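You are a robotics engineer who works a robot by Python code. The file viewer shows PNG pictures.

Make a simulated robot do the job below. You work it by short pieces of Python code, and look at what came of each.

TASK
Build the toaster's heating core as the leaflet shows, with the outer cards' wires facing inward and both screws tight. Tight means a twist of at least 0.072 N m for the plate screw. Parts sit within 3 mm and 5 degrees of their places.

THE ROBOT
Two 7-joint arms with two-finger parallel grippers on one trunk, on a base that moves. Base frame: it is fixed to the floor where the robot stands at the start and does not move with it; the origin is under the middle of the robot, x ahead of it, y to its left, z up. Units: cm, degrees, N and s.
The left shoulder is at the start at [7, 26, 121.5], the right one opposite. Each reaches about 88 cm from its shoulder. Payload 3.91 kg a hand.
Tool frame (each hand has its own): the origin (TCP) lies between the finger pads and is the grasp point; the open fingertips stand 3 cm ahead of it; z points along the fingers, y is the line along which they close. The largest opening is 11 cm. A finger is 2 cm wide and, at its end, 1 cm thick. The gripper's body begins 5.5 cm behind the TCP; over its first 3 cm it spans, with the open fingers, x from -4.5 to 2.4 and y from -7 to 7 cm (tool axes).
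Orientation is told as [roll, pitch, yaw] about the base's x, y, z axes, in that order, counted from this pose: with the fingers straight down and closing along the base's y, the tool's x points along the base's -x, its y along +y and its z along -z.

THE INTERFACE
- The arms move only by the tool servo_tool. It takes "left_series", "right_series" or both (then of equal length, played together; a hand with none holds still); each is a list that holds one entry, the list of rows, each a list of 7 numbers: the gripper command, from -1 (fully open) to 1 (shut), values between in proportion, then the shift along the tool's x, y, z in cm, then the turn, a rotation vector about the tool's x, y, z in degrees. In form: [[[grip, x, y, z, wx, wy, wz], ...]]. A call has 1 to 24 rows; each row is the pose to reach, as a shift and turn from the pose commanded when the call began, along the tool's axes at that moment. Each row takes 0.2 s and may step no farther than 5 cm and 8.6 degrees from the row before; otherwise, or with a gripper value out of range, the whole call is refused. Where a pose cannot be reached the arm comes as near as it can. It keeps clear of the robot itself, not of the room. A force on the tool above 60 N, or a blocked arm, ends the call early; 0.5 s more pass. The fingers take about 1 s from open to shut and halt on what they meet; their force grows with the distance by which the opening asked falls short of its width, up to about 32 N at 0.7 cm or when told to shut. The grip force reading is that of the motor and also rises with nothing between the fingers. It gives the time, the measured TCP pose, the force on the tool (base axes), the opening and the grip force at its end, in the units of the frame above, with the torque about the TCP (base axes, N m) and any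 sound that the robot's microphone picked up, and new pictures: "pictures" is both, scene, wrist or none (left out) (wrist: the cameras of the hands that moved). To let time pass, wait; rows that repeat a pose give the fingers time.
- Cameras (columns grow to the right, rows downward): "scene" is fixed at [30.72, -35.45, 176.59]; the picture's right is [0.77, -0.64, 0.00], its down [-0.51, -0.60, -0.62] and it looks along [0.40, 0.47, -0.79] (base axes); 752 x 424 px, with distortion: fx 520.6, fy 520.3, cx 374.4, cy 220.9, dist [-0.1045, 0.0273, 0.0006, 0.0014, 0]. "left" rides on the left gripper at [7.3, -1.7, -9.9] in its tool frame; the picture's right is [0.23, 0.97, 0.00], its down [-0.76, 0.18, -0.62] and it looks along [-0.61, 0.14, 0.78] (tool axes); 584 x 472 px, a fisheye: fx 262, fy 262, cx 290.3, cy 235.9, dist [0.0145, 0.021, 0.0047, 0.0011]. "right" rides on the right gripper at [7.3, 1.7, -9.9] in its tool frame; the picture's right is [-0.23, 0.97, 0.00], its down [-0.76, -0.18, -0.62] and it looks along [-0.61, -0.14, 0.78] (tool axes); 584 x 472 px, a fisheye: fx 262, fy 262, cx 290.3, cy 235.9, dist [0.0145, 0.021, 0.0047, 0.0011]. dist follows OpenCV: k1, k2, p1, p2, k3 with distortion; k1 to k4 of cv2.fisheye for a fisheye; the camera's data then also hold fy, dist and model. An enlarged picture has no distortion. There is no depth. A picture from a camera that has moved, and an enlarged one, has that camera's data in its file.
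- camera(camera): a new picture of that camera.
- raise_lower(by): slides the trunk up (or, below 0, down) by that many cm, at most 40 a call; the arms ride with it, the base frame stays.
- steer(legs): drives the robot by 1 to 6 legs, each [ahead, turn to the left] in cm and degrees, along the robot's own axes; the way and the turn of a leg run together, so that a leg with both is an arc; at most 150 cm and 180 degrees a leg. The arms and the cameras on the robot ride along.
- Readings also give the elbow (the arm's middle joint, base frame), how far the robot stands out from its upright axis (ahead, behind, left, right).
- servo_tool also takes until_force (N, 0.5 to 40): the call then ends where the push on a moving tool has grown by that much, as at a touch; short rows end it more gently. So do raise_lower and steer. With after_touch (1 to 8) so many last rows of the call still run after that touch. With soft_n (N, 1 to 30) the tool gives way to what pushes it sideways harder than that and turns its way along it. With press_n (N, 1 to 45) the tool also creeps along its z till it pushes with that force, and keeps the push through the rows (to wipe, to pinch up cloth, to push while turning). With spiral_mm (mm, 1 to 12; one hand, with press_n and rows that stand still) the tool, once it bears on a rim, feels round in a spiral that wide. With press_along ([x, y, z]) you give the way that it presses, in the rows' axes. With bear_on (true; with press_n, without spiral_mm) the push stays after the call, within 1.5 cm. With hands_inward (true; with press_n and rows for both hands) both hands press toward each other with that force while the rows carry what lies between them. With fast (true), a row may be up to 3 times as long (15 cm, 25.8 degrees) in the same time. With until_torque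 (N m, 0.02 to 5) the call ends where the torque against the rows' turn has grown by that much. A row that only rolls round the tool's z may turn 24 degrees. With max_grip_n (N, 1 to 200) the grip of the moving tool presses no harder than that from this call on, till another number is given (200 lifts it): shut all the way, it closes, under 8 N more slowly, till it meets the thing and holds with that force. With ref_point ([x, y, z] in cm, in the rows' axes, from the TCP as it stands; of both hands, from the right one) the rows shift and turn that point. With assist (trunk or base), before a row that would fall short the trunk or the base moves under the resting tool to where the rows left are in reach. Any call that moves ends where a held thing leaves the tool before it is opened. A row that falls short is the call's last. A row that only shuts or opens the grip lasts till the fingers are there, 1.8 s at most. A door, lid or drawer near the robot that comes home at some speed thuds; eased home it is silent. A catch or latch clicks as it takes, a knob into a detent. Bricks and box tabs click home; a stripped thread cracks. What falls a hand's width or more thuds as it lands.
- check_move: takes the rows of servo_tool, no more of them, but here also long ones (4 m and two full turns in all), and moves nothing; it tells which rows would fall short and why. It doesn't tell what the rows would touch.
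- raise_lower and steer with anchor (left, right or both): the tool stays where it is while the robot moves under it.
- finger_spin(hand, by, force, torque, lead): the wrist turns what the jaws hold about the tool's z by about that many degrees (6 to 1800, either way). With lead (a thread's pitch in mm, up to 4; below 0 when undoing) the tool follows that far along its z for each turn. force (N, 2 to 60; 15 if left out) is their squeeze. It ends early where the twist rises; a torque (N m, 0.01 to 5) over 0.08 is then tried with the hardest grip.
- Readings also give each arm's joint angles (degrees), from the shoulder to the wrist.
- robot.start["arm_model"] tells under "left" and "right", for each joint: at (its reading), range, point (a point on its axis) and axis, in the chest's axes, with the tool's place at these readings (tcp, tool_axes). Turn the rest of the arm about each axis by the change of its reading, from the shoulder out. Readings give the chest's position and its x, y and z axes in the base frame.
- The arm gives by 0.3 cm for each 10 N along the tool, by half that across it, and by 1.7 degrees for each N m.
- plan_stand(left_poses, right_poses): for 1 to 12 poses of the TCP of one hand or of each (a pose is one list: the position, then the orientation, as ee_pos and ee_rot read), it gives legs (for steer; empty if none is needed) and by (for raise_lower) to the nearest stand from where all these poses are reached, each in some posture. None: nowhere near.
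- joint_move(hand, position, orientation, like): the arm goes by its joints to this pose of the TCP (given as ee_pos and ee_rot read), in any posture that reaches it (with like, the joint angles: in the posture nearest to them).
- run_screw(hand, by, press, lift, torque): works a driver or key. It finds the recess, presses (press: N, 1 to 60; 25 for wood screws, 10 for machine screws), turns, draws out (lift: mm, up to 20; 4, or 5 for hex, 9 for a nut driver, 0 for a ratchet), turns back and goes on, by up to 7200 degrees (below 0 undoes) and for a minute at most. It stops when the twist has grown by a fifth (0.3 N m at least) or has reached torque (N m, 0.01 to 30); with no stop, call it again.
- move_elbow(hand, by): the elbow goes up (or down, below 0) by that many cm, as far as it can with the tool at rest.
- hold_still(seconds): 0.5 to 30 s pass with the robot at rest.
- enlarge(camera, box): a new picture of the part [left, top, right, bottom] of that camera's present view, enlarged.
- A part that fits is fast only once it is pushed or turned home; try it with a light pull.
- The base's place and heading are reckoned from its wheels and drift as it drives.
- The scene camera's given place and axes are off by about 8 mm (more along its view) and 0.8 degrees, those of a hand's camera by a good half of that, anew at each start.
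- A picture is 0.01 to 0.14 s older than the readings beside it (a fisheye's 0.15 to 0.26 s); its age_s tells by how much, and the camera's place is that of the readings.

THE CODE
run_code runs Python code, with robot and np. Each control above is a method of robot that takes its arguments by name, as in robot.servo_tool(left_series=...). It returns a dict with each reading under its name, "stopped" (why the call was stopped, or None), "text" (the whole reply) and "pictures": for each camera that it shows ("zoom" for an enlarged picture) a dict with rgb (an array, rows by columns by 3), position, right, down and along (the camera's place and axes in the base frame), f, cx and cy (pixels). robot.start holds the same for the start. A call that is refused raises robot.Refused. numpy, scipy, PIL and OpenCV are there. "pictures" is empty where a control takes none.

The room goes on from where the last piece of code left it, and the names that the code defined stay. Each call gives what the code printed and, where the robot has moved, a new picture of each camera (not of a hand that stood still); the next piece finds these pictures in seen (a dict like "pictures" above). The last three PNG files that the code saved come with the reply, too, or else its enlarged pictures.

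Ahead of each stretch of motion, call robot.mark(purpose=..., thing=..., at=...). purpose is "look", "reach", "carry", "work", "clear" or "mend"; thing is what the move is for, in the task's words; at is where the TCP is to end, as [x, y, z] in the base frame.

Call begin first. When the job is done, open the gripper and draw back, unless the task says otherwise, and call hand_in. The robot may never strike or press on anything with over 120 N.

Request:
begin()

```text
The code runs in /workdir/runs/start0.
time_s: 0.0
left_ee_pos: [56.61, 28.24, 121.16]
left_ee_rot: [0.0, 0.0, 0.0]
left_contact_force: [0.7, 0.3, 0.3]
left_ft_torque: [-0.01, -0.01, 0.0]
left_width: 10.99
left_grip_force: 0.0
left_joint angles: [135.0, 22.3, -127.0, 78.8, -83.6, 43.1, 135.1]
left_elbow: [33.92, 38.0, 145.81]
right_ee_pos: [38.09, -6.95, 115.22]
right_ee_rot: [0.0, 0.0, 0.0]
right_contact_force: [0.3, 0.4, 0.2]
right_ft_torque: [-0.02, -0.01, 0.03]
right_width: 10.99
right_grip_force: 0.0
right_joint angles: [121.3, 12.8, -84.6, 121.0, -83.6, 32.3, -158.4]
right_elbow: [38.76, -31.32, 141.33]
trunk travel left (down, up): [-72.5, 21.5]
robot x, y, heading: [0.03, 0.11, -0.2]
stands out: [62.1, 28.4, 46.4, 38.0]
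chest position: [-0.04, -0.02, 121.46]
chest axes: [[1.0, 0.0, -0.0002], [0.0, 1.0, -0.0001], [0.0002, 0.0001, 1.0]]
at 0 s; pictures: scene, right, left
```

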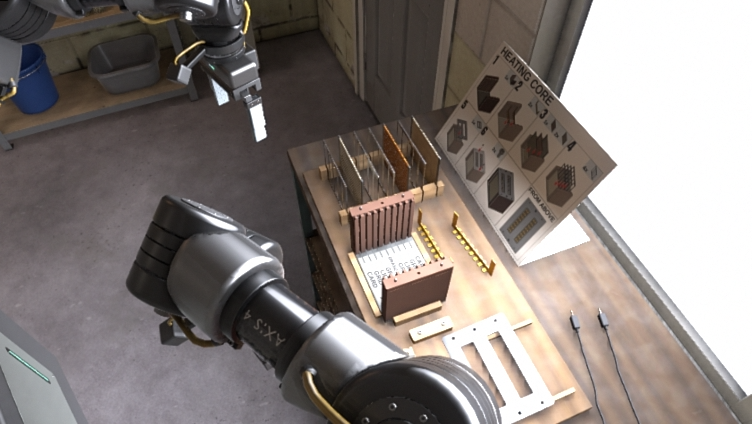

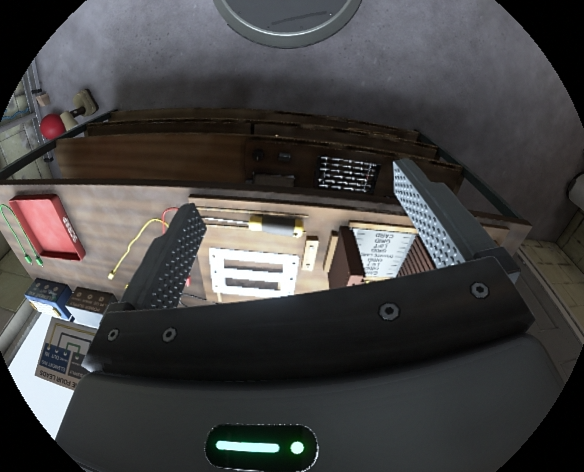

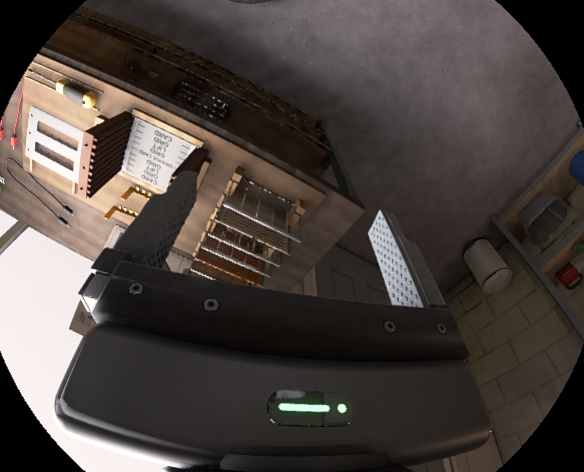

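```python
from PIL import Image
import cv2
print(robot.start.keys())
def save(p,name,scale=1):
    im=Image.fromarray(p['rgb'])
    if scale!=1: im=im.resize((int(im.width*scale),int(im.height*scale)),Image.LANCZOS)
    im.save(name)
z=robot.enlarge(camera='scene',box=[430,35,625,270])
p=z['pictures']['zoom']; print({k:(v if k!='rgb' else v.shape) for k,v in p.items()})
save(p,'leaf.png',2)
z=robot.enlarge(camera='scene',box=[300,105,510,330])
save(z['pictures']['zoom'],'parts.png',2)
print(z['text'])
print(robot.start['arm_model'])
```

```text
dict_keys(['stopped', 'text', 'time_s', 'left_ee_pos', 'left_ee_rot', 'left_contact_force', 'left_ft_torque', 'left_width', 'left_grip_force', 'left_joint angles', 'left_elbow', 'right_ee_pos', 'right_ee_rot', 'right_contact_force', 'right_ft_torque', 'right_width', 'right_grip_force', 'right_joint angles', 'right_elbow', 'trunk travel left (down, up)', 'robot x, y, heading', 'stands out', 'chest position', 'chest axes', 'pictures', 'arm_model'])
{'position': array([ 30.72, -35.45, 176.59]), 'right': array([ 0.767 , -0.6416,  0.    ]), 'down': array([-0.5053, -0.604 , -0.6163]), 'along': array([ 0.3954,  0.4727, -0.7875]), 'f': 900.4, 'cx': 103.4, 'cy': 333.6, 'age_s': 0.088, 'rgb': (421, 752, 3)}
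1.85 times; it has an f, cx and cy of its own
{'left': {'at': [135.01, 22.25, -127.05, 78.78, -83.65, 43.11, 135.12], 'range': [[-66.0, 170.0], [-23.0, 147.0], [-147.0, 147.0], [2.0, 144.0], [-84.0, 84.0], [-115.0, 115.0], [-172.0, 172.0]], 'point': [[6.98, 18.77, 0.01], [6.98, 26.01, 0.01], [14.4, 30.3, 7.44], [33.72, 38.04, 24.13], [52.84, 24.53, 24.38], [56.59, 28.27, 18.72], [56.59, 28.27, 13.22]], 'axis': [[0.0, -1.0, -0.0001], [-0.7074, -0.0001, 0.7068], [-0.6542, -0.3786, -0.6548], [0.4034, 0.5577, -0.7255], [-0.5172, -0.5151, -0.6835], [-0.7056, 0.7086, -0.0001], [-0.0002, -0.0001, 1.0]], 'slides': [False, False, False, False, False, False, False], 'tcp': [56.6, 28.27, -0.28], 'tool_axes': [[-1.0, 0.0001, -0.0002], [0.0001, 1.0, 0.0001], [0.0002, 0.0001, -1.0]]}, 'right': {'at': [121.29, 12.81, -84.55, 121.03, -83.65, 32.33, -158.41], 'range': [[-66.0, 170.0], [-23.0, 147.0], [-147.0, 147.0], [2.0, 144.0], [-84.0, 84.0], [-115.0, 115.0], [-172.0, 172.0]], 'point': [[6.98, -18.79, 0.01], [6.98, -26.02, 0.01], [16.44, -28.54, 5.76], [38.94, -31.4, 19.78], [34.18, -8.48, 19.28], [38.03, -6.96, 12.73], [38.03, -6.96, 7.23]], 'axis': [[0.0, -1.0, -0.0001], [0.5195, 0.0001, -0.8544], [0.8332, -0.2217, 0.5066], [-0.5352, -0.0926, 0.8397], [0.7857, 0.3104, 0.535], [-0.3675, 0.93, 0.0001], [0.0002, 0.0002, -1.0]], 'slides': [False, False, False, False, False, False, False], 'tcp': [38.04, -6.96, -6.27], 'tool_axes': [[-1.0, 0.0004, -0.0002], [0.0004, 1.0, 0.0002], [0.0002, 0.0002, -1.0]]}}
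at 0 s; pictures: leaf.png, parts.png
```

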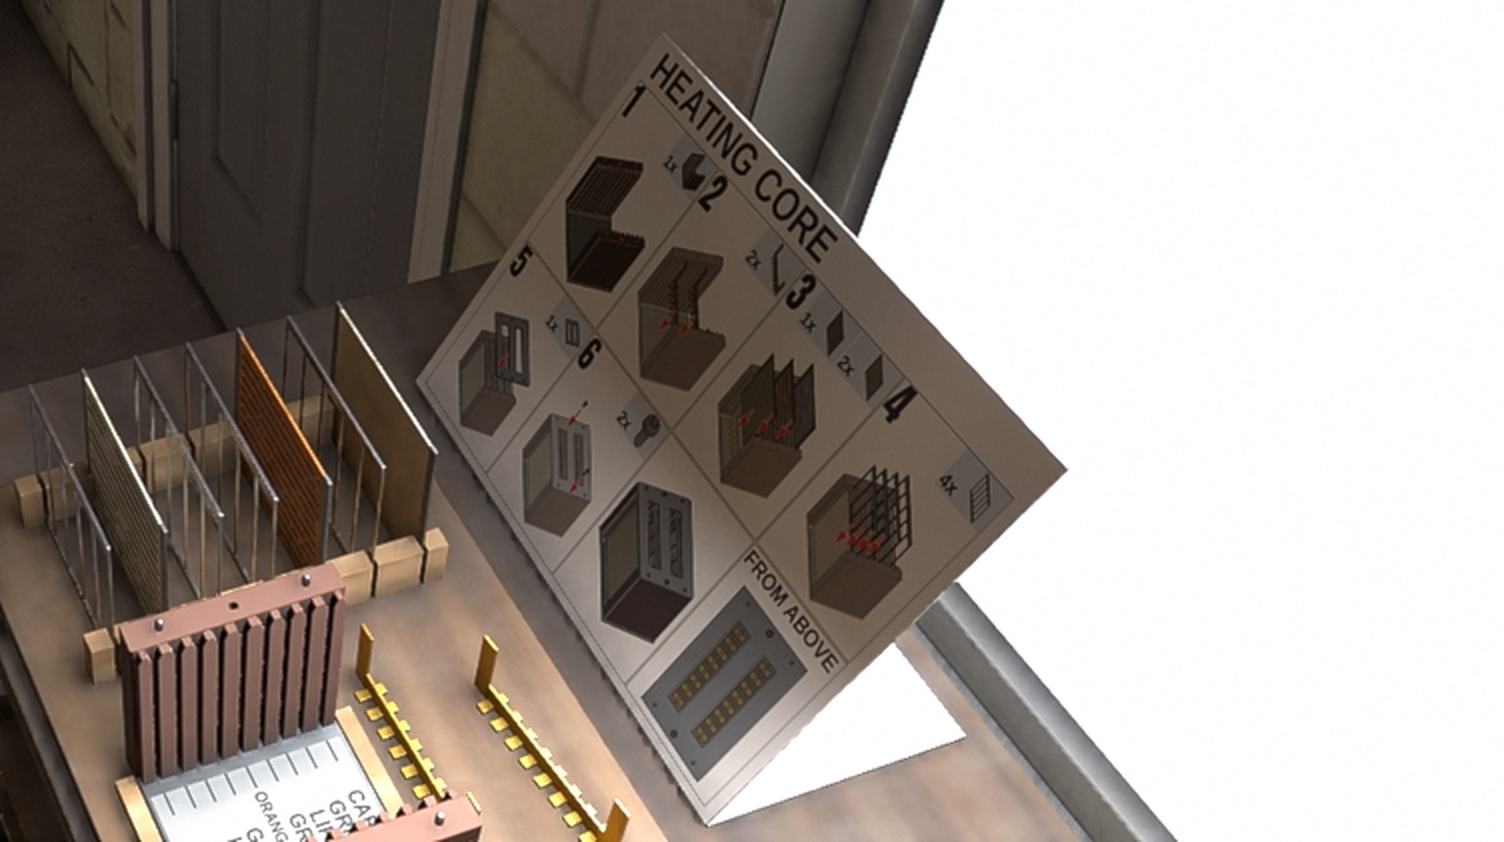

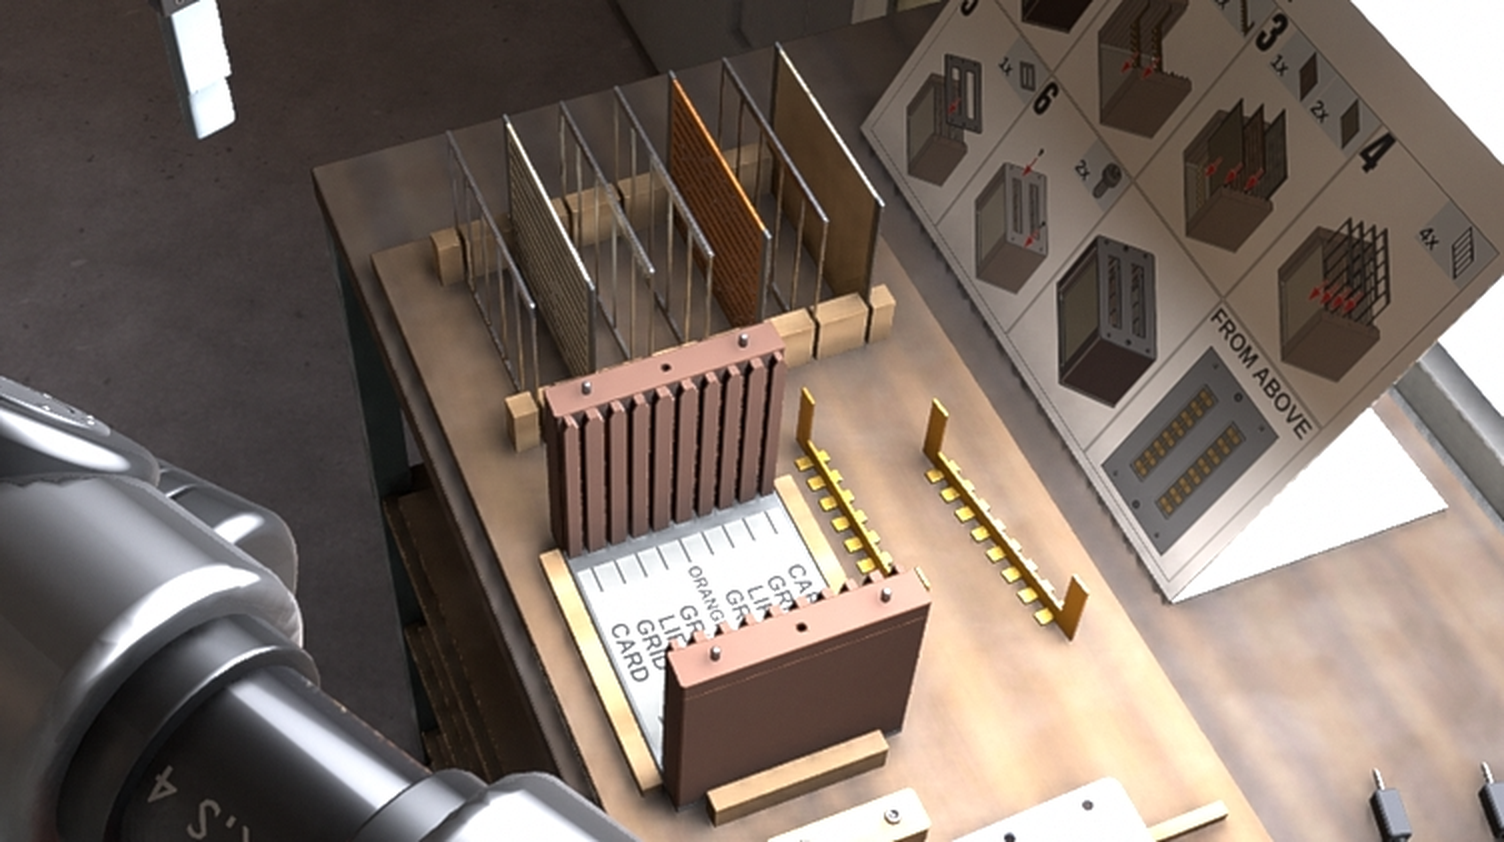

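```python
def zoom(cam,box,name=None,scale=2):
    z=robot.enlarge(camera=cam,box=box)
    p=z['pictures']['zoom']
    if name: save(p,name,scale)
    return p
# mosaic of leaflet, rectified
def ray(p,u,v):
    d=p['along']+p['right']*(u-p['cx'])/p['f']+p['down']*(v-p['cy'])/p['f']
    return d/np.linalg.norm(d)
def proj(p,X):
    X=np.asarray(X,float)
    d=X-p['position']
    z=d@p['along']
    return np.stack([p['cx']+p['f']*(d@p['right'])/z,p['cy']+p['f']*(d@p['down'])/z],-1)
pl=robot.enlarge(camera='scene',box=[430,35,625,270])['pictures']['zoom']
corn=np.array([[665,33],[1067,470],[709,825],[416,381]])/2
rays=[ray(pl,*c) for c in corn]
W,H=1600,1200
# homography from leaflet px to ray
src=np.float32([[0,0],[W,0],[W,H],[0,H]])
Hm=cv2.getPerspectiveTransform(src,np.float32(corn))
uu,vv=np.meshgrid(np.arange(W),np.arange(H))
q=np.stack([uu,vv,np.ones_like(uu)],-1)@Hm.T
q=q[...,:2]/q[...,2:]
D=pl['along']+pl['right']*((q[...,0:1]-pl['cx'])/pl['f'])+pl['down']*((q[...,1:2]-pl['cy'])/pl['f'])
acc=np.zeros((H,W,3));wt=np.zeros((H,W,1))
for x0 in (425,510):
  for y0 in (30,90,150,205):
    for rep in range(2):
      p=zoom('scene',[x0,y0,x0+120,y0+68])
      uv=proj(p,D+p['position']).astype(np.float32)
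      im=cv2.remap(p['rgb'],uv[...,0],uv[...,1],cv2.INTER_CUBIC).astype(float)
      h,w=p['rgb'].shape[:2]
      m=((uv[...,0]>3)&(uv[...,0]<w-4)&(uv[...,1]>3)&(uv[...,1]<h-4))[...,None]
      acc+=im*m;wt+=m
out=acc/np.maximum(wt,1)
out=np.clip((out/170)**0.7*255,0,255).astype(np.uint8)
Image.fromarray(out).save('leafrect.png')
```

```text
at 0 s; pictures: leafrect.png
```

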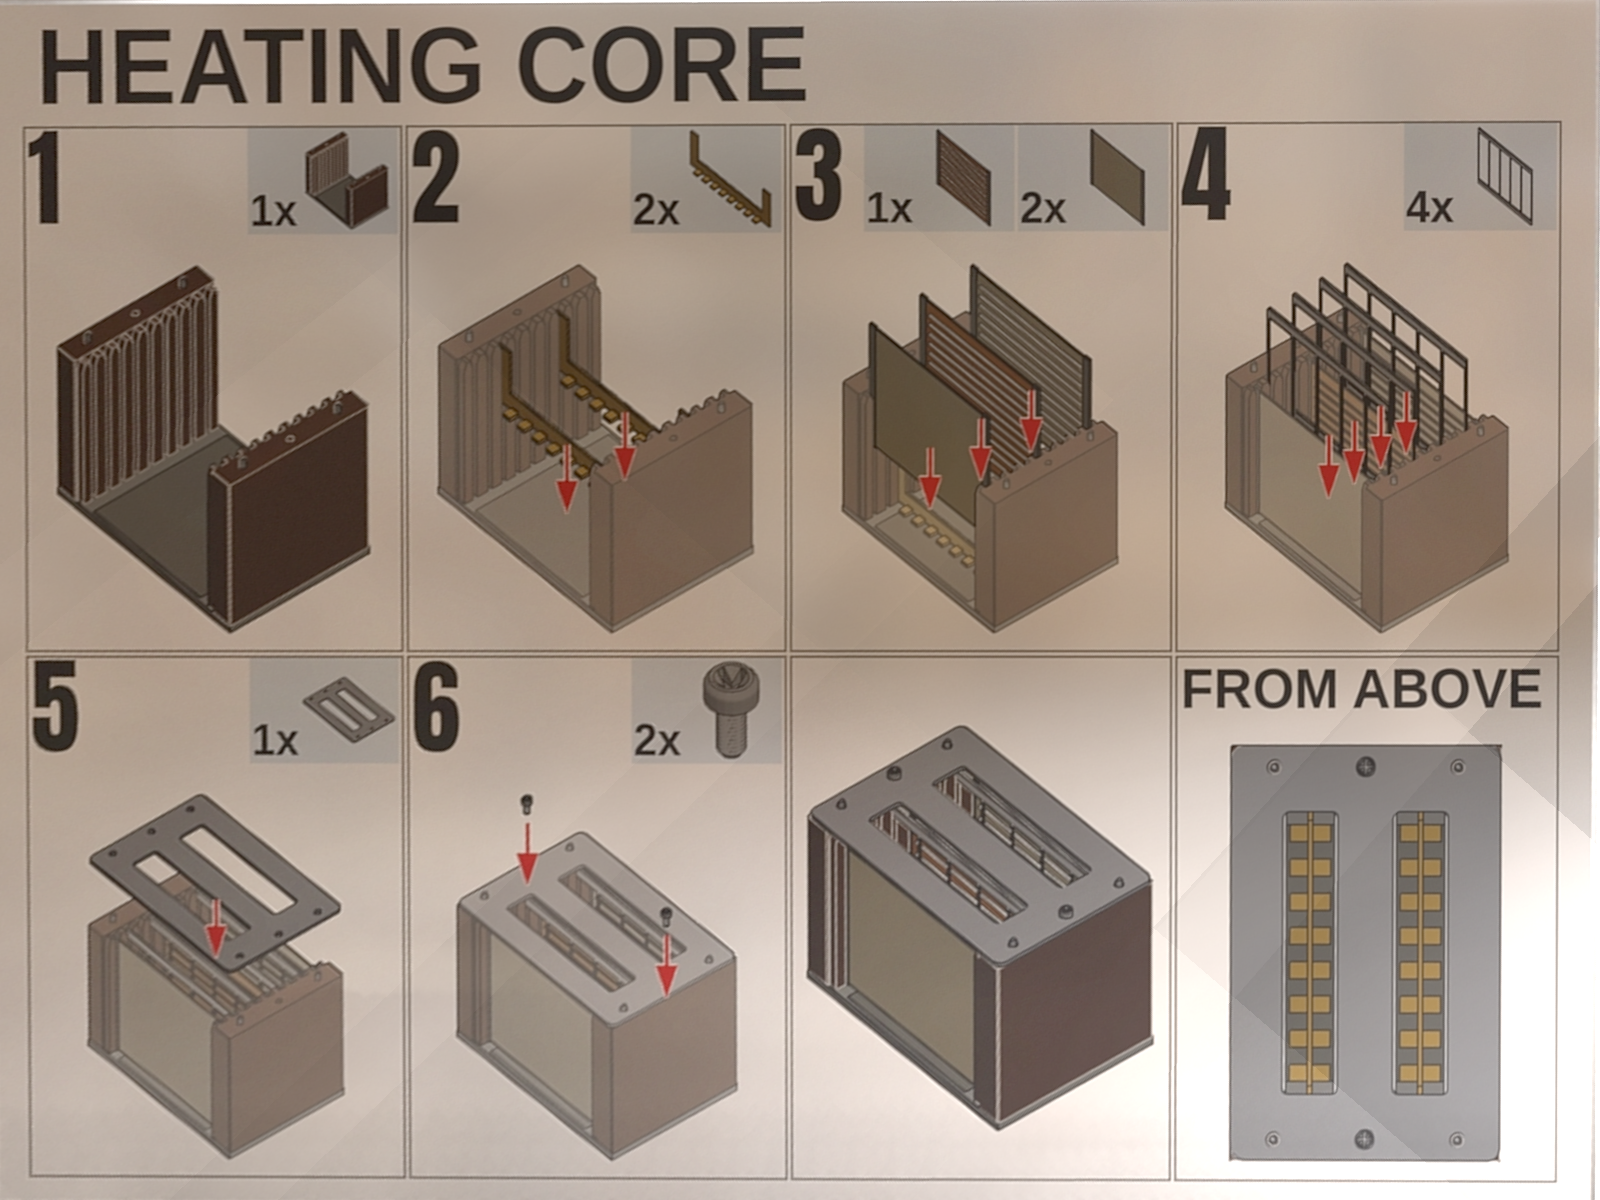

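```python
Z={}
Z['rack']=zoom('scene',[310,110,460,225],'a.png')
Z['frame']=zoom('scene',[335,190,505,330],'b.png')
Z['plate']=zoom('scene',[390,295,600,424],'c.png')
```

```text
at 0 s; pictures: a.png, b.png, c.png
```

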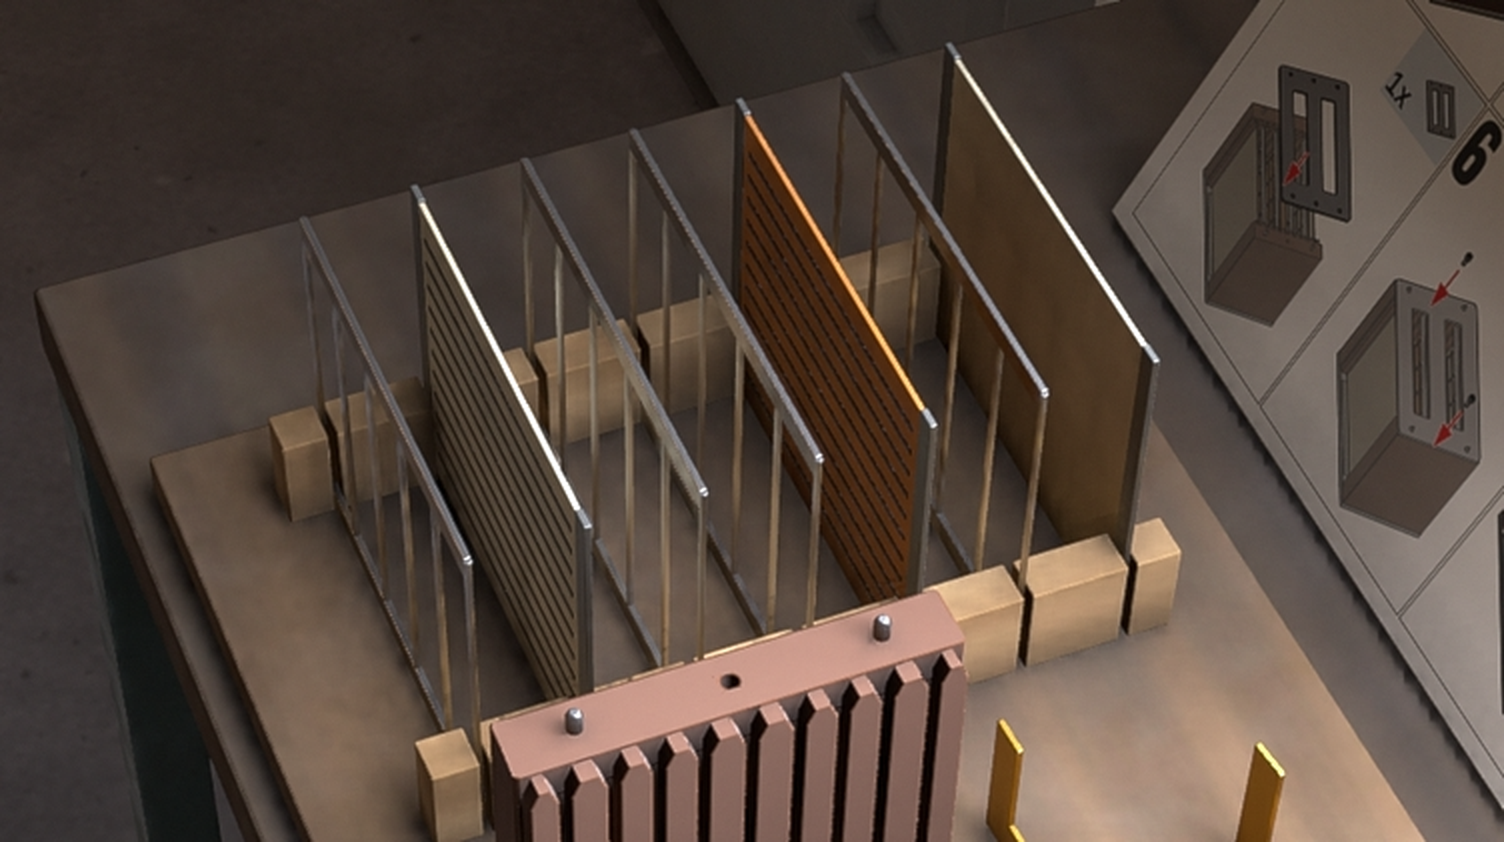

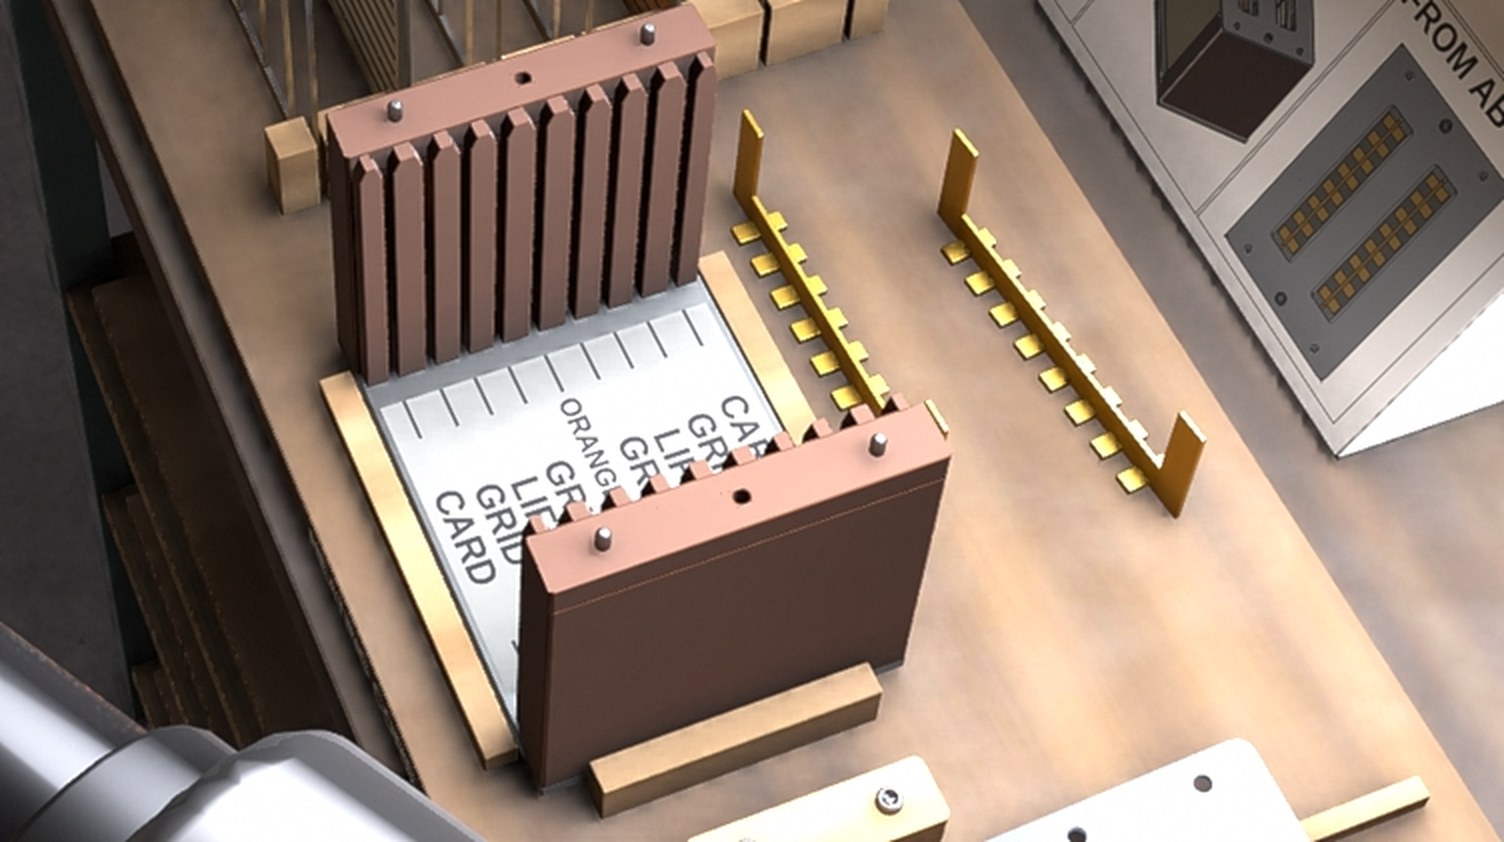

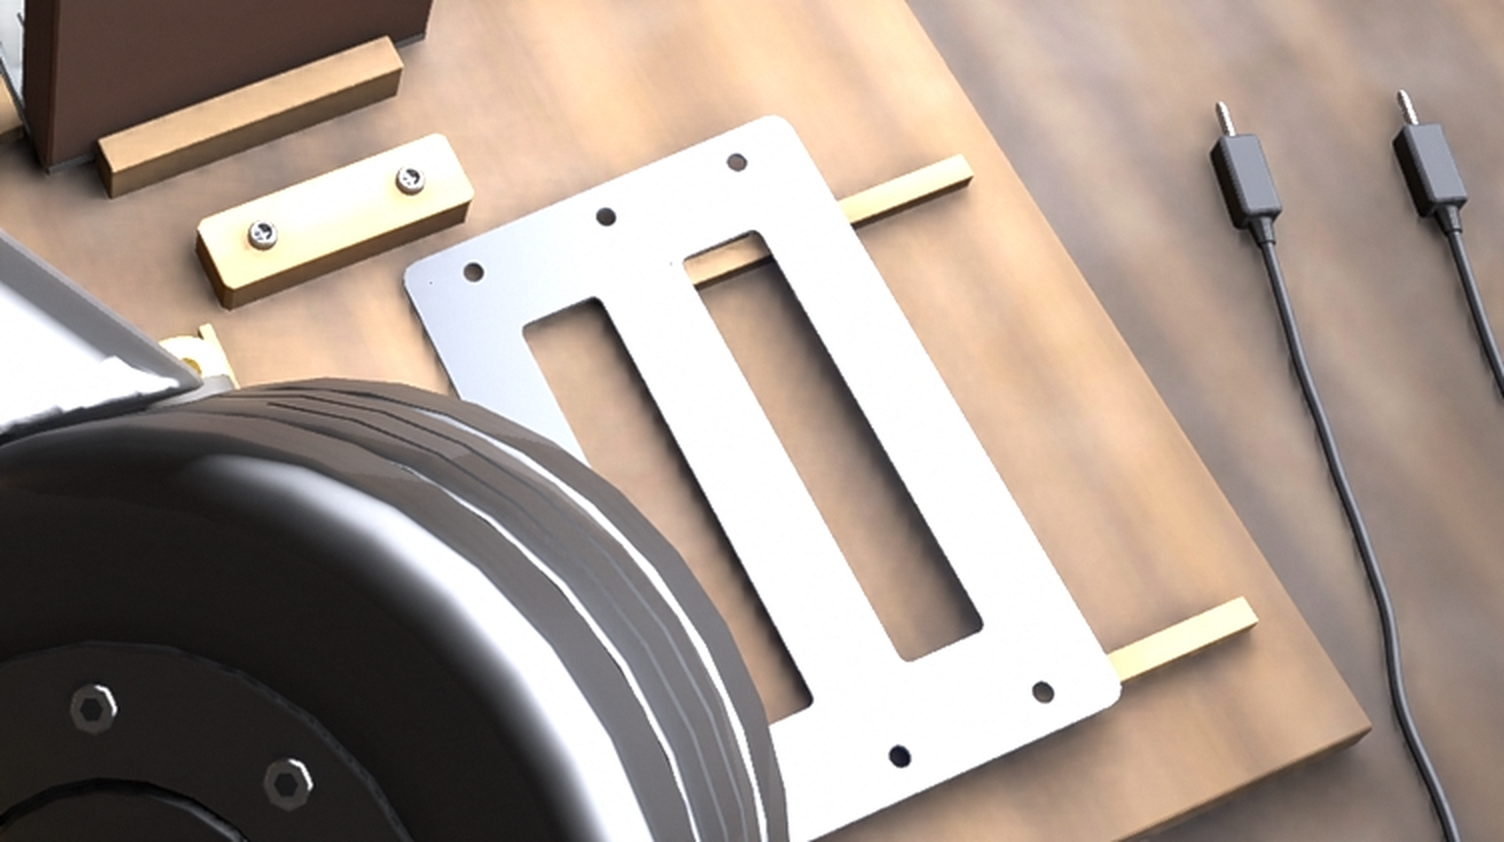

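```python
Z['r1']=zoom('right',[180,180,340,310],'a.png')
Z['r2']=zoom('right',[300,195,460,300],'b.png')
Z['l1']=zoom('left',[170,150,320,300],'c.png')
for k in Z: print(k,{kk:(v if kk!='rgb' else v.shape) for kk,v in Z[k].items()})
```

```text
rack {'position': array([ 30.72, -35.45, 176.59]), 'right': array([ 0.767 , -0.6416,  0.    ]), 'down': array([-0.5053, -0.604 , -0.6163]), 'along': array([ 0.3954,  0.4727, -0.7875]), 'f': 1888.0, 'cx': 337.3, 'cy': 405.5, 'age_s': 0.088, 'rgb': (421, 752, 3)}
frame {'position': array([ 30.72, -35.45, 176.59]), 'right': array([ 0.767 , -0.6416,  0.    ]), 'down': array([-0.5053, -0.604 , -0.6163]), 'along': array([ 0.3954,  0.4727, -0.7875]), 'f': 1549.3, 'cx': 238.6, 'cy': 92.5, 'age_s': 0.088, 'rgb': (421, 752, 3)}
plate {'position': array([ 30.72, -35.45, 176.59]), 'right': array([ 0.767 , -0.6416,  0.    ]), 'down': array([-0.5053, -0.604 , -0.6163]), 'along': array([ 0.3954,  0.4727, -0.7875]), 'f': 1614.0, 'cx': -9.4, 'cy': -230.3, 'age_s': 0.088, 'rgb': (421, 752, 3)}
r1 {'position': array([ 30.73,  -5.21, 125.11]), 'right': array([ 2.278e-01,  9.737e-01, -1.000e-04]), 'down': array([ 0.762 , -0.1783,  0.6226]), 'along': array([ 0.6061, -0.1419, -0.7826]), 'f': 890.8, 'cx': 408.3, 'cy': 256.9, 'age_s': 0.232, 'rgb': (584, 584, 3)}
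r2 {'position': array([ 30.73,  -5.21, 125.11]), 'right': array([ 2.278e-01,  9.737e-01, -1.000e-04]), 'down': array([ 0.762 , -0.1783,  0.6226]), 'along': array([ 0.6061, -0.1419, -0.7826]), 'f': 804.8, 'cx': -30.1, 'cy': 248.9, 'age_s': 0.232, 'rgb': (584, 584, 3)}
l1 {'position': array([ 49.28,  26.69, 131.02]), 'right': array([-2.268e-01,  9.740e-01, -5.000e-04]), 'down': array([0.7613, 0.1776, 0.6237]), 'along': array([ 0.6075,  0.141 , -0.7817]), 'f': 924.0, 'cx': 473.2, 'cy': 336.6, 'age_s': 0.204, 'rgb': (584, 584, 3)}
at 0 s; pictures: a.png, b.png, c.png
```

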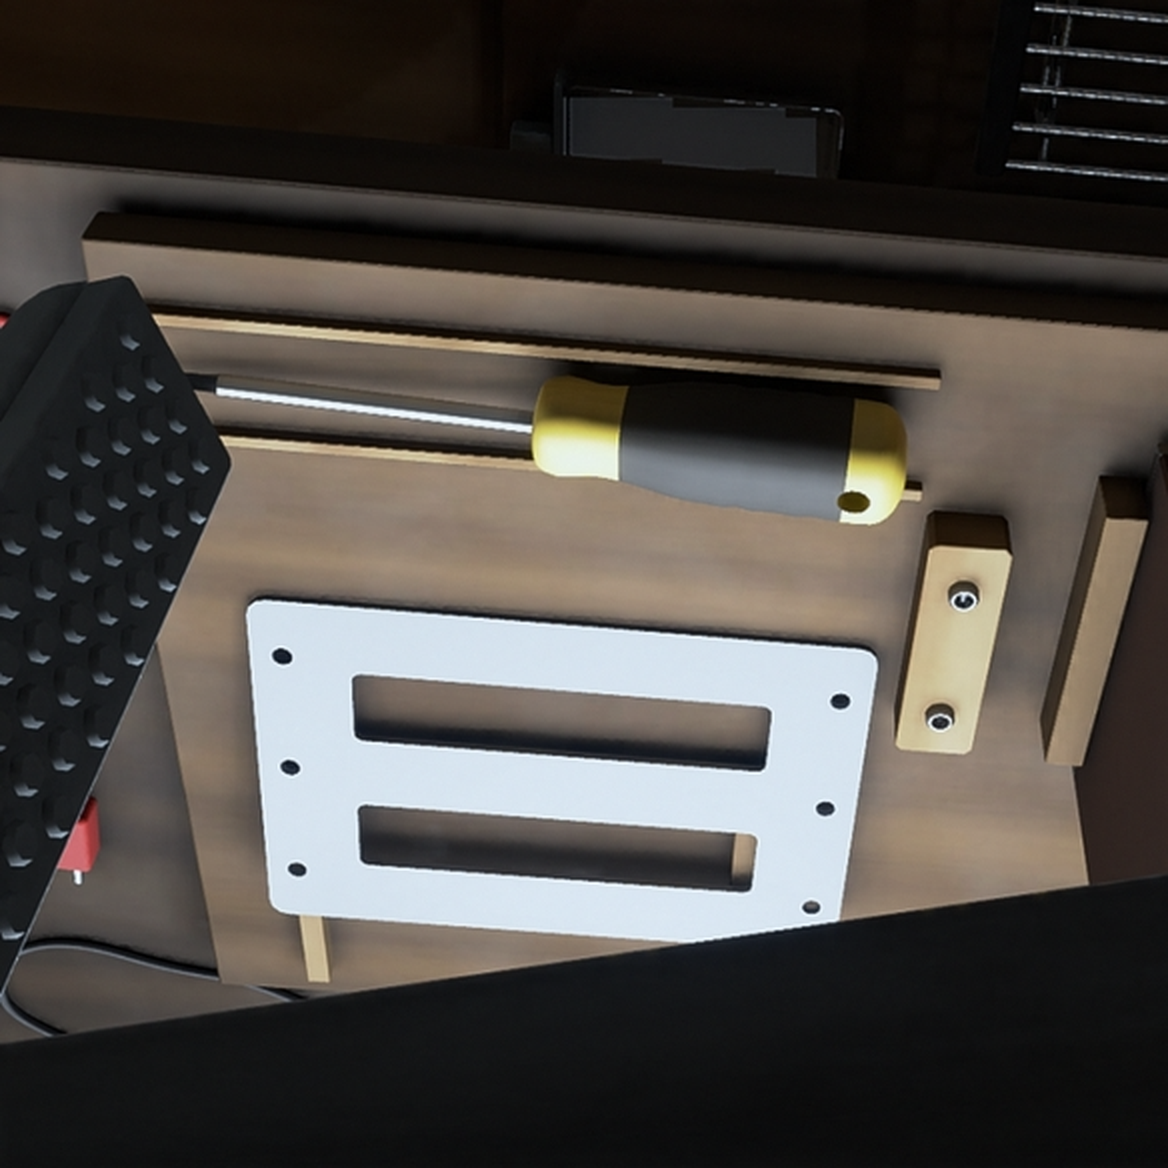

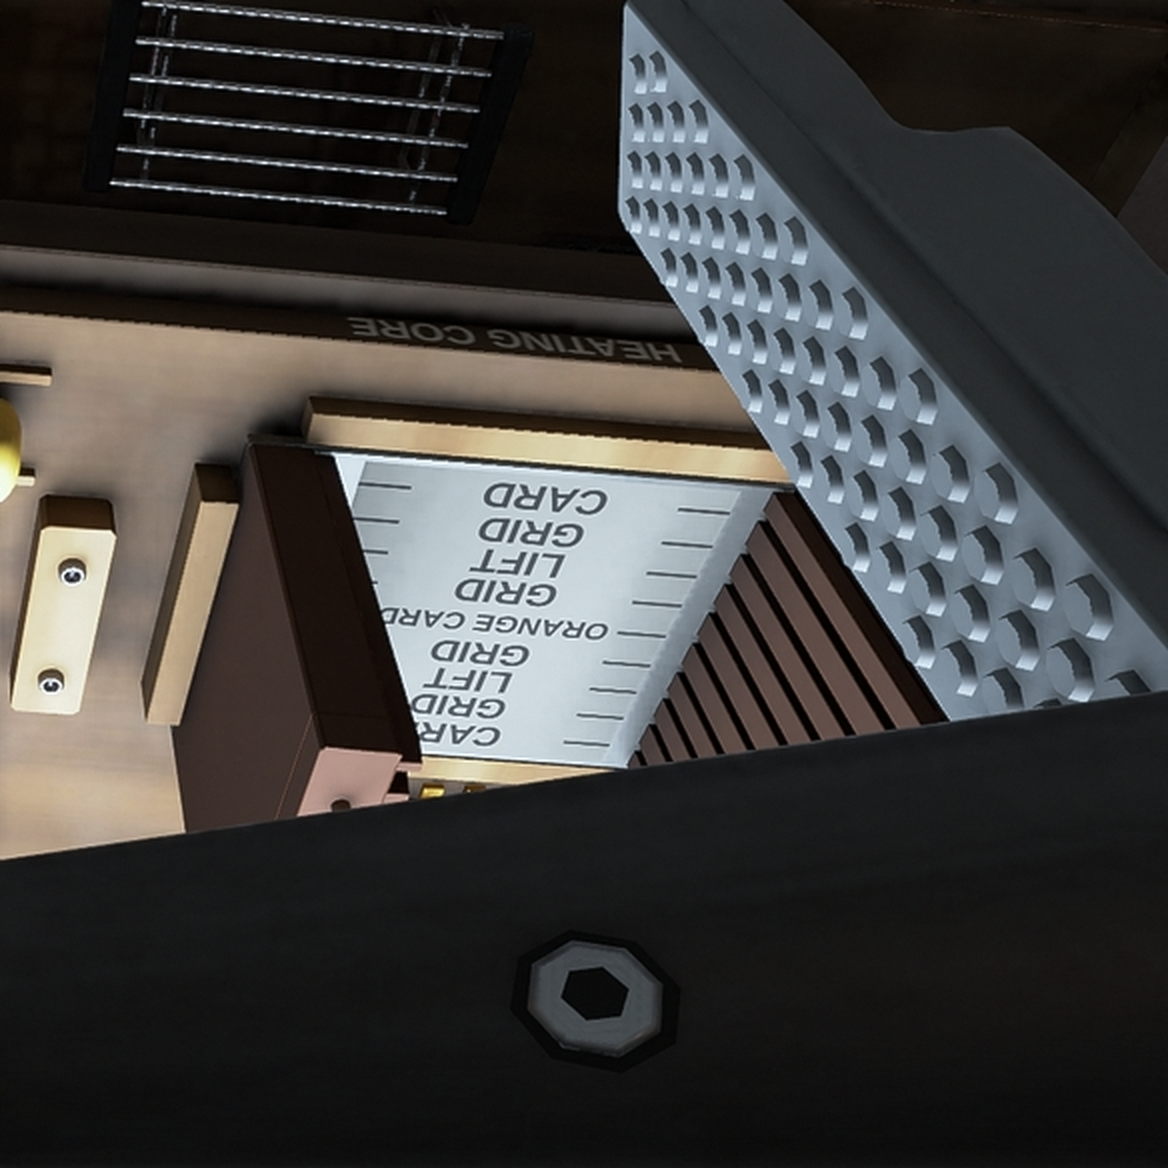

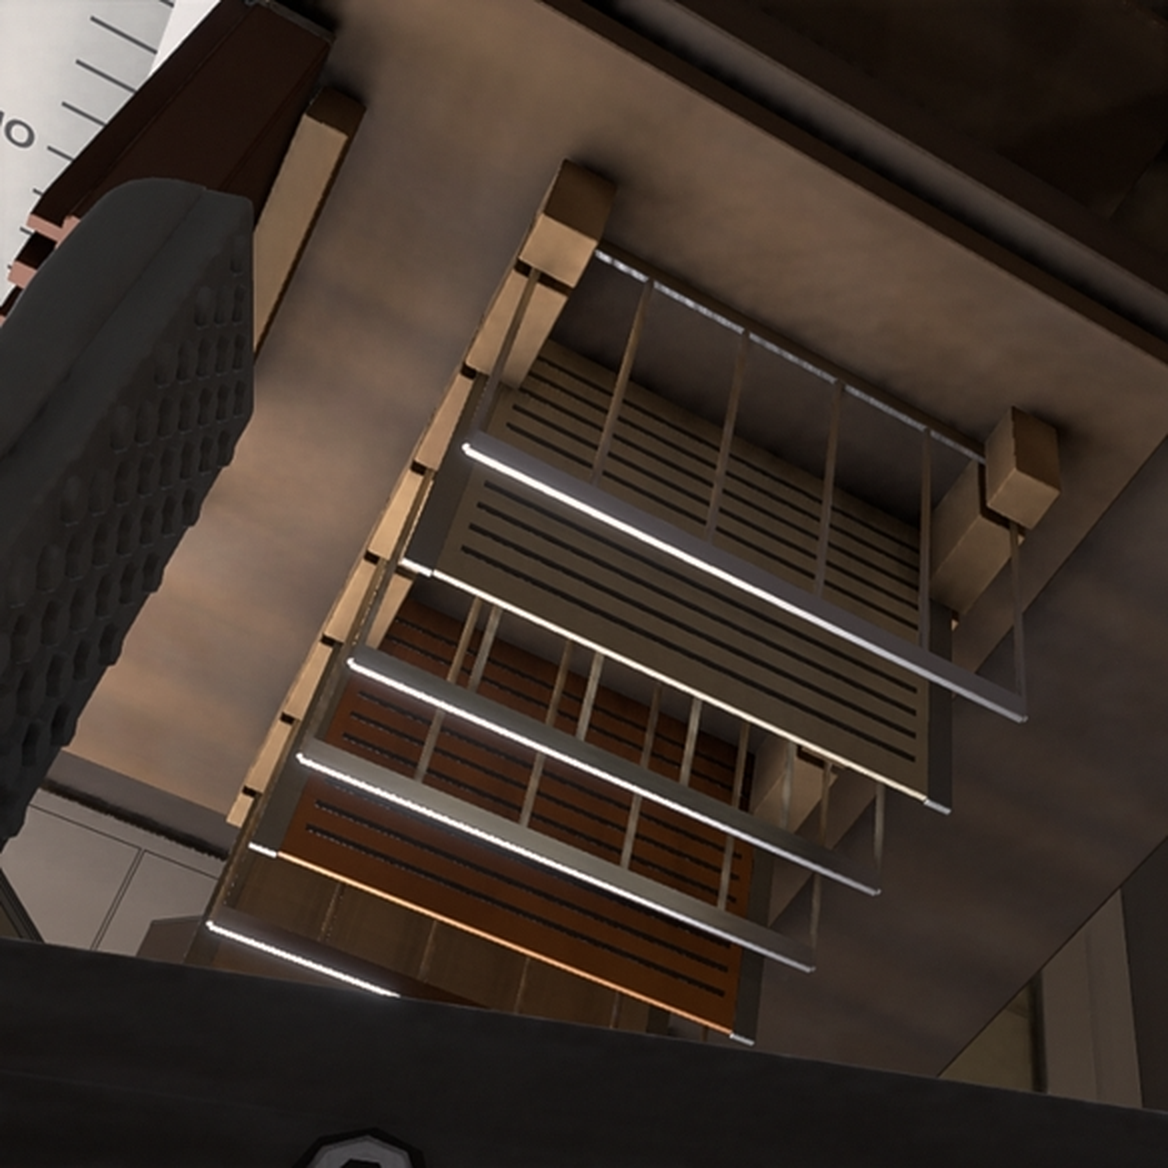

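```python
np.set_printoptions(precision=2,suppress=True,linewidth=160)
def R2(p,U,V,s=2): return (p['position'],ray(p,(U+.5)/s-.5,(V+.5)/s-.5))
def tri(*rs):
    A=np.zeros((3,3));b=np.zeros(3)
    for o,d in rs:
        M=np.eye(3)-np.outer(d,d);A+=M;b+=M@o
    X=np.linalg.solve(A,b)
    e=[np.linalg.norm(np.cross(X-o,d)) for o,d in rs]
    return X,np.array(e)
def onz(r,z):
    o,d=r; return o+d*(z-o[2])/d[2]
pairs={'ph_L_near':(('plate',473,272),('r1',840,701)),
'ph_L_mid':(('plate',605,216),('r1',825,808)),
'ph_L_far':(('plate',736,161),('r1',811,907)),
'ph_R_mid':(('plate',899,756),('r1',290,767)),
'ph_R_far':(('plate',1043,691),('r1',297,869)),
'screw_near':(('plate',263,233),('r1',963,600)),
'screw_far':(('plate',411,178),('r1',939,721)),
'g1R':(('rack',468,560),('l1',465,447)),
'g1L':(('rack',304,220),('l1',1025,719)),
'c1R':(('rack',588,525),('l1',402,563)),
'c1L':(('rack',414,187),('l1',949,811)),
'g2R':(('rack',704,492),('l1',349,661)),
'g2L':(('rack',524,160),('l1',879,891)),
'g3R':(('rack',820,458),('l1',299,757)),
'g3L':(('rack',633,131),('l1',814,969)),
'oR':(('rack',933,425),('l1',250,846)),
'oL':(('rack',740,101),('l1',753,1043)),
'g4R':(('rack',1046,392),('l1',209,926)),
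'frRnear':(('frame',552,594),('r2',323,748)),
'pinRnear':(('frame',603,533),('r2',341,805)),
}
for k,v in pairs.items():
    print(k,*tri(*[R2(Z[a],b,c) for a,b,c in v]))
Z['l2']=zoom('left',[70,100,210,230],'a.png')
Z['l3']=zoom('left',[10,60,130,200],'b.png')
```

```text
ph_L_near [ 68.92 -12.81  86.12] [0.75 0.75]
ph_L_mid [ 73.13 -14.23  86.52] [0.78 0.78]
ph_L_far [ 77.33 -15.66  86.94] [0.8 0.8]
ph_R_mid [ 67.45 -30.3   86.51] [0.7 0.7]
ph_R_far [ 71.67 -31.76  86.9 ] [0.74 0.74]
screw_near [64.42 -8.26 87.56] [0.73 0.73]
screw_far [69.14 -9.81 87.43] [0.75 0.75]
g1R [70.94 21.63 98.78] [0.1 0.1]
g1L [74.8  34.42 99.74] [0.29 0.29]
c1R [74.27 20.52 98.73] [0.16 0.16]
c1L [78.12 33.48 99.61] [0.38 0.38]
g2R [77.55 19.46 98.53] [0.26 0.26]
g2L [81.52 32.54 99.26] [0.45 0.45]
g3R [80.93 18.39 98.42] [0.32 0.32]
g3L [84.95 31.57 99.03] [0.5 0.5]
oR [84.22 17.26 98.4 ] [0.35 0.35]
oL [88.35 30.55 98.92] [0.55 0.55]
g4R [87.64 16.19 98.24] [0.42 0.42]
frRnear [61.51 -2.23 98.56] [0.7 0.7]
pinRnear [63.92 -1.8  98.53] [0.88 0.88]
at 0 s; pictures: a.png, b.png
```

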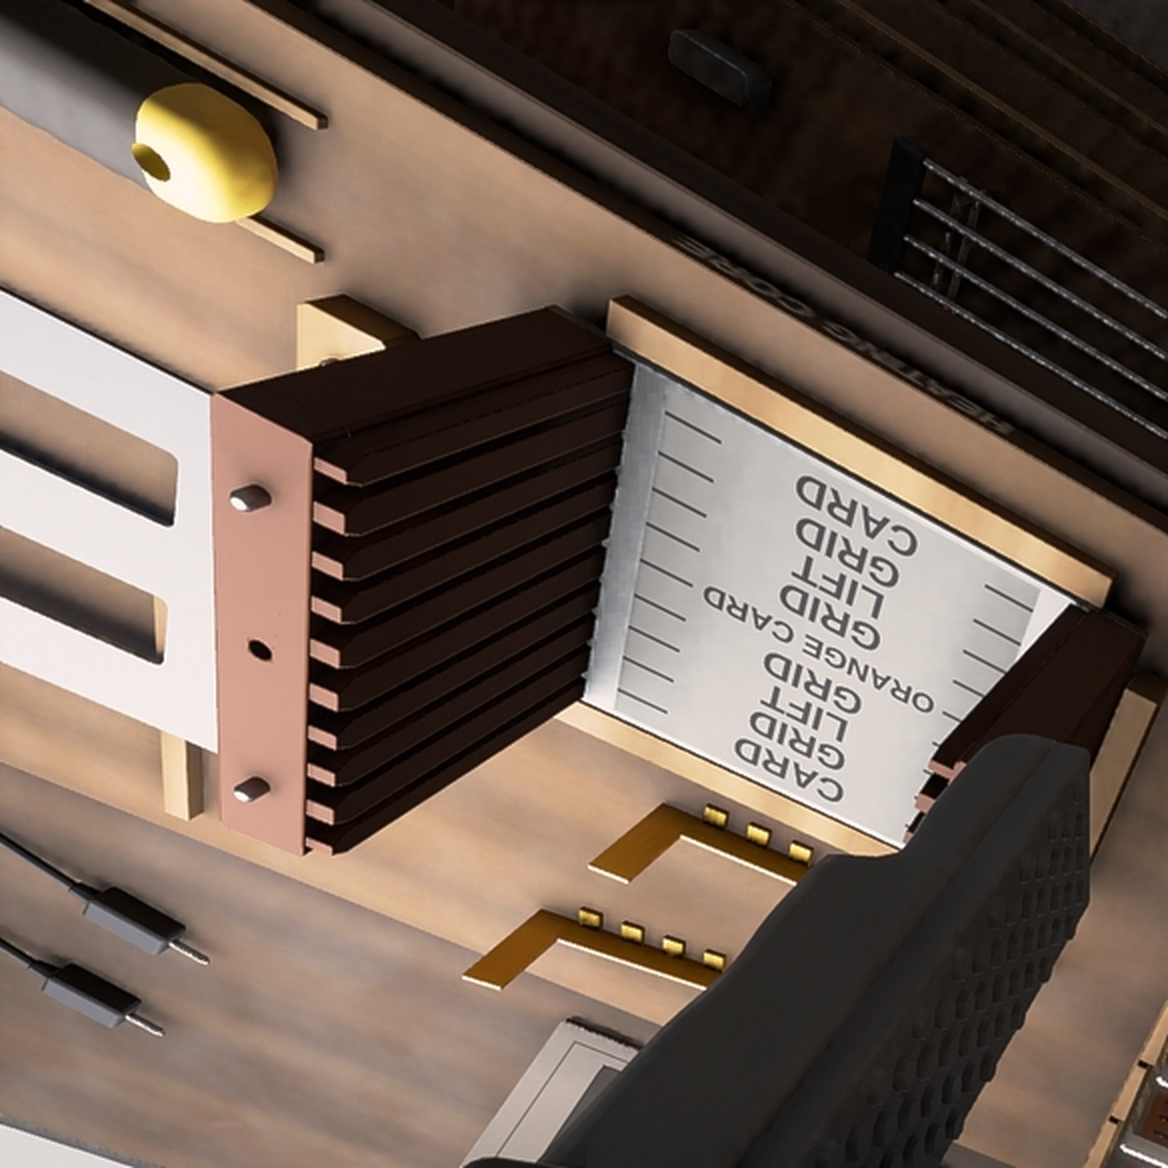

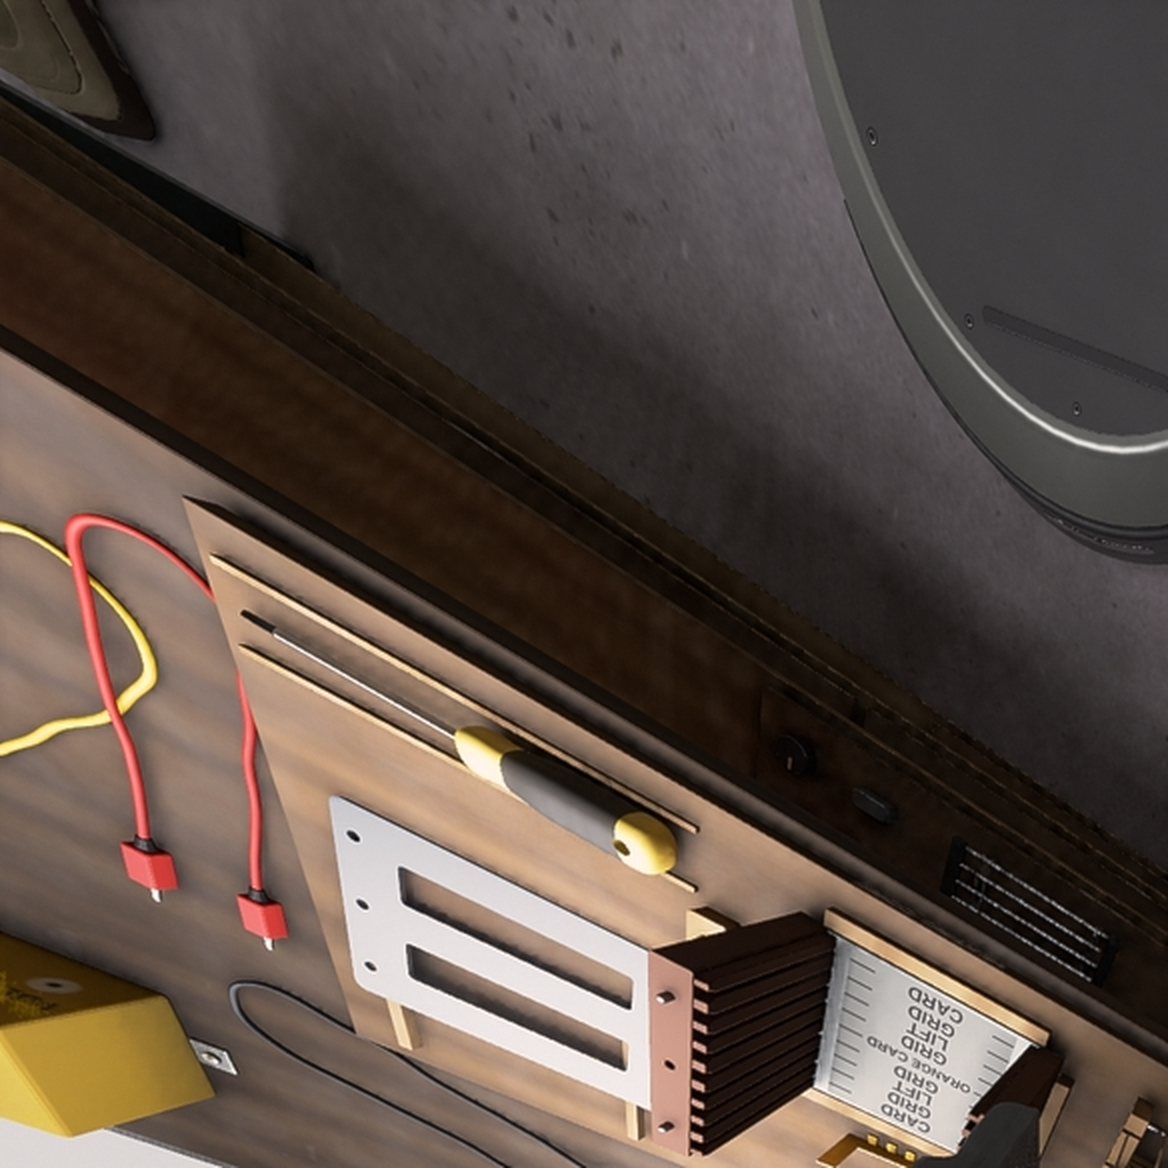

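```python
Z['wl']=zoom('scene',[340,185,420,230],'a.png')
Z['wr']=zoom('scene',[378,250,458,295],'b.png')
Z['hand']=zoom('scene',[160,20,300,145],'c.png')
print(Z['wl']['f'],Z['wr']['f'])
```

```text
4861.4 4832.5
at 0 s; pictures: a.png, b.png, c.png
```

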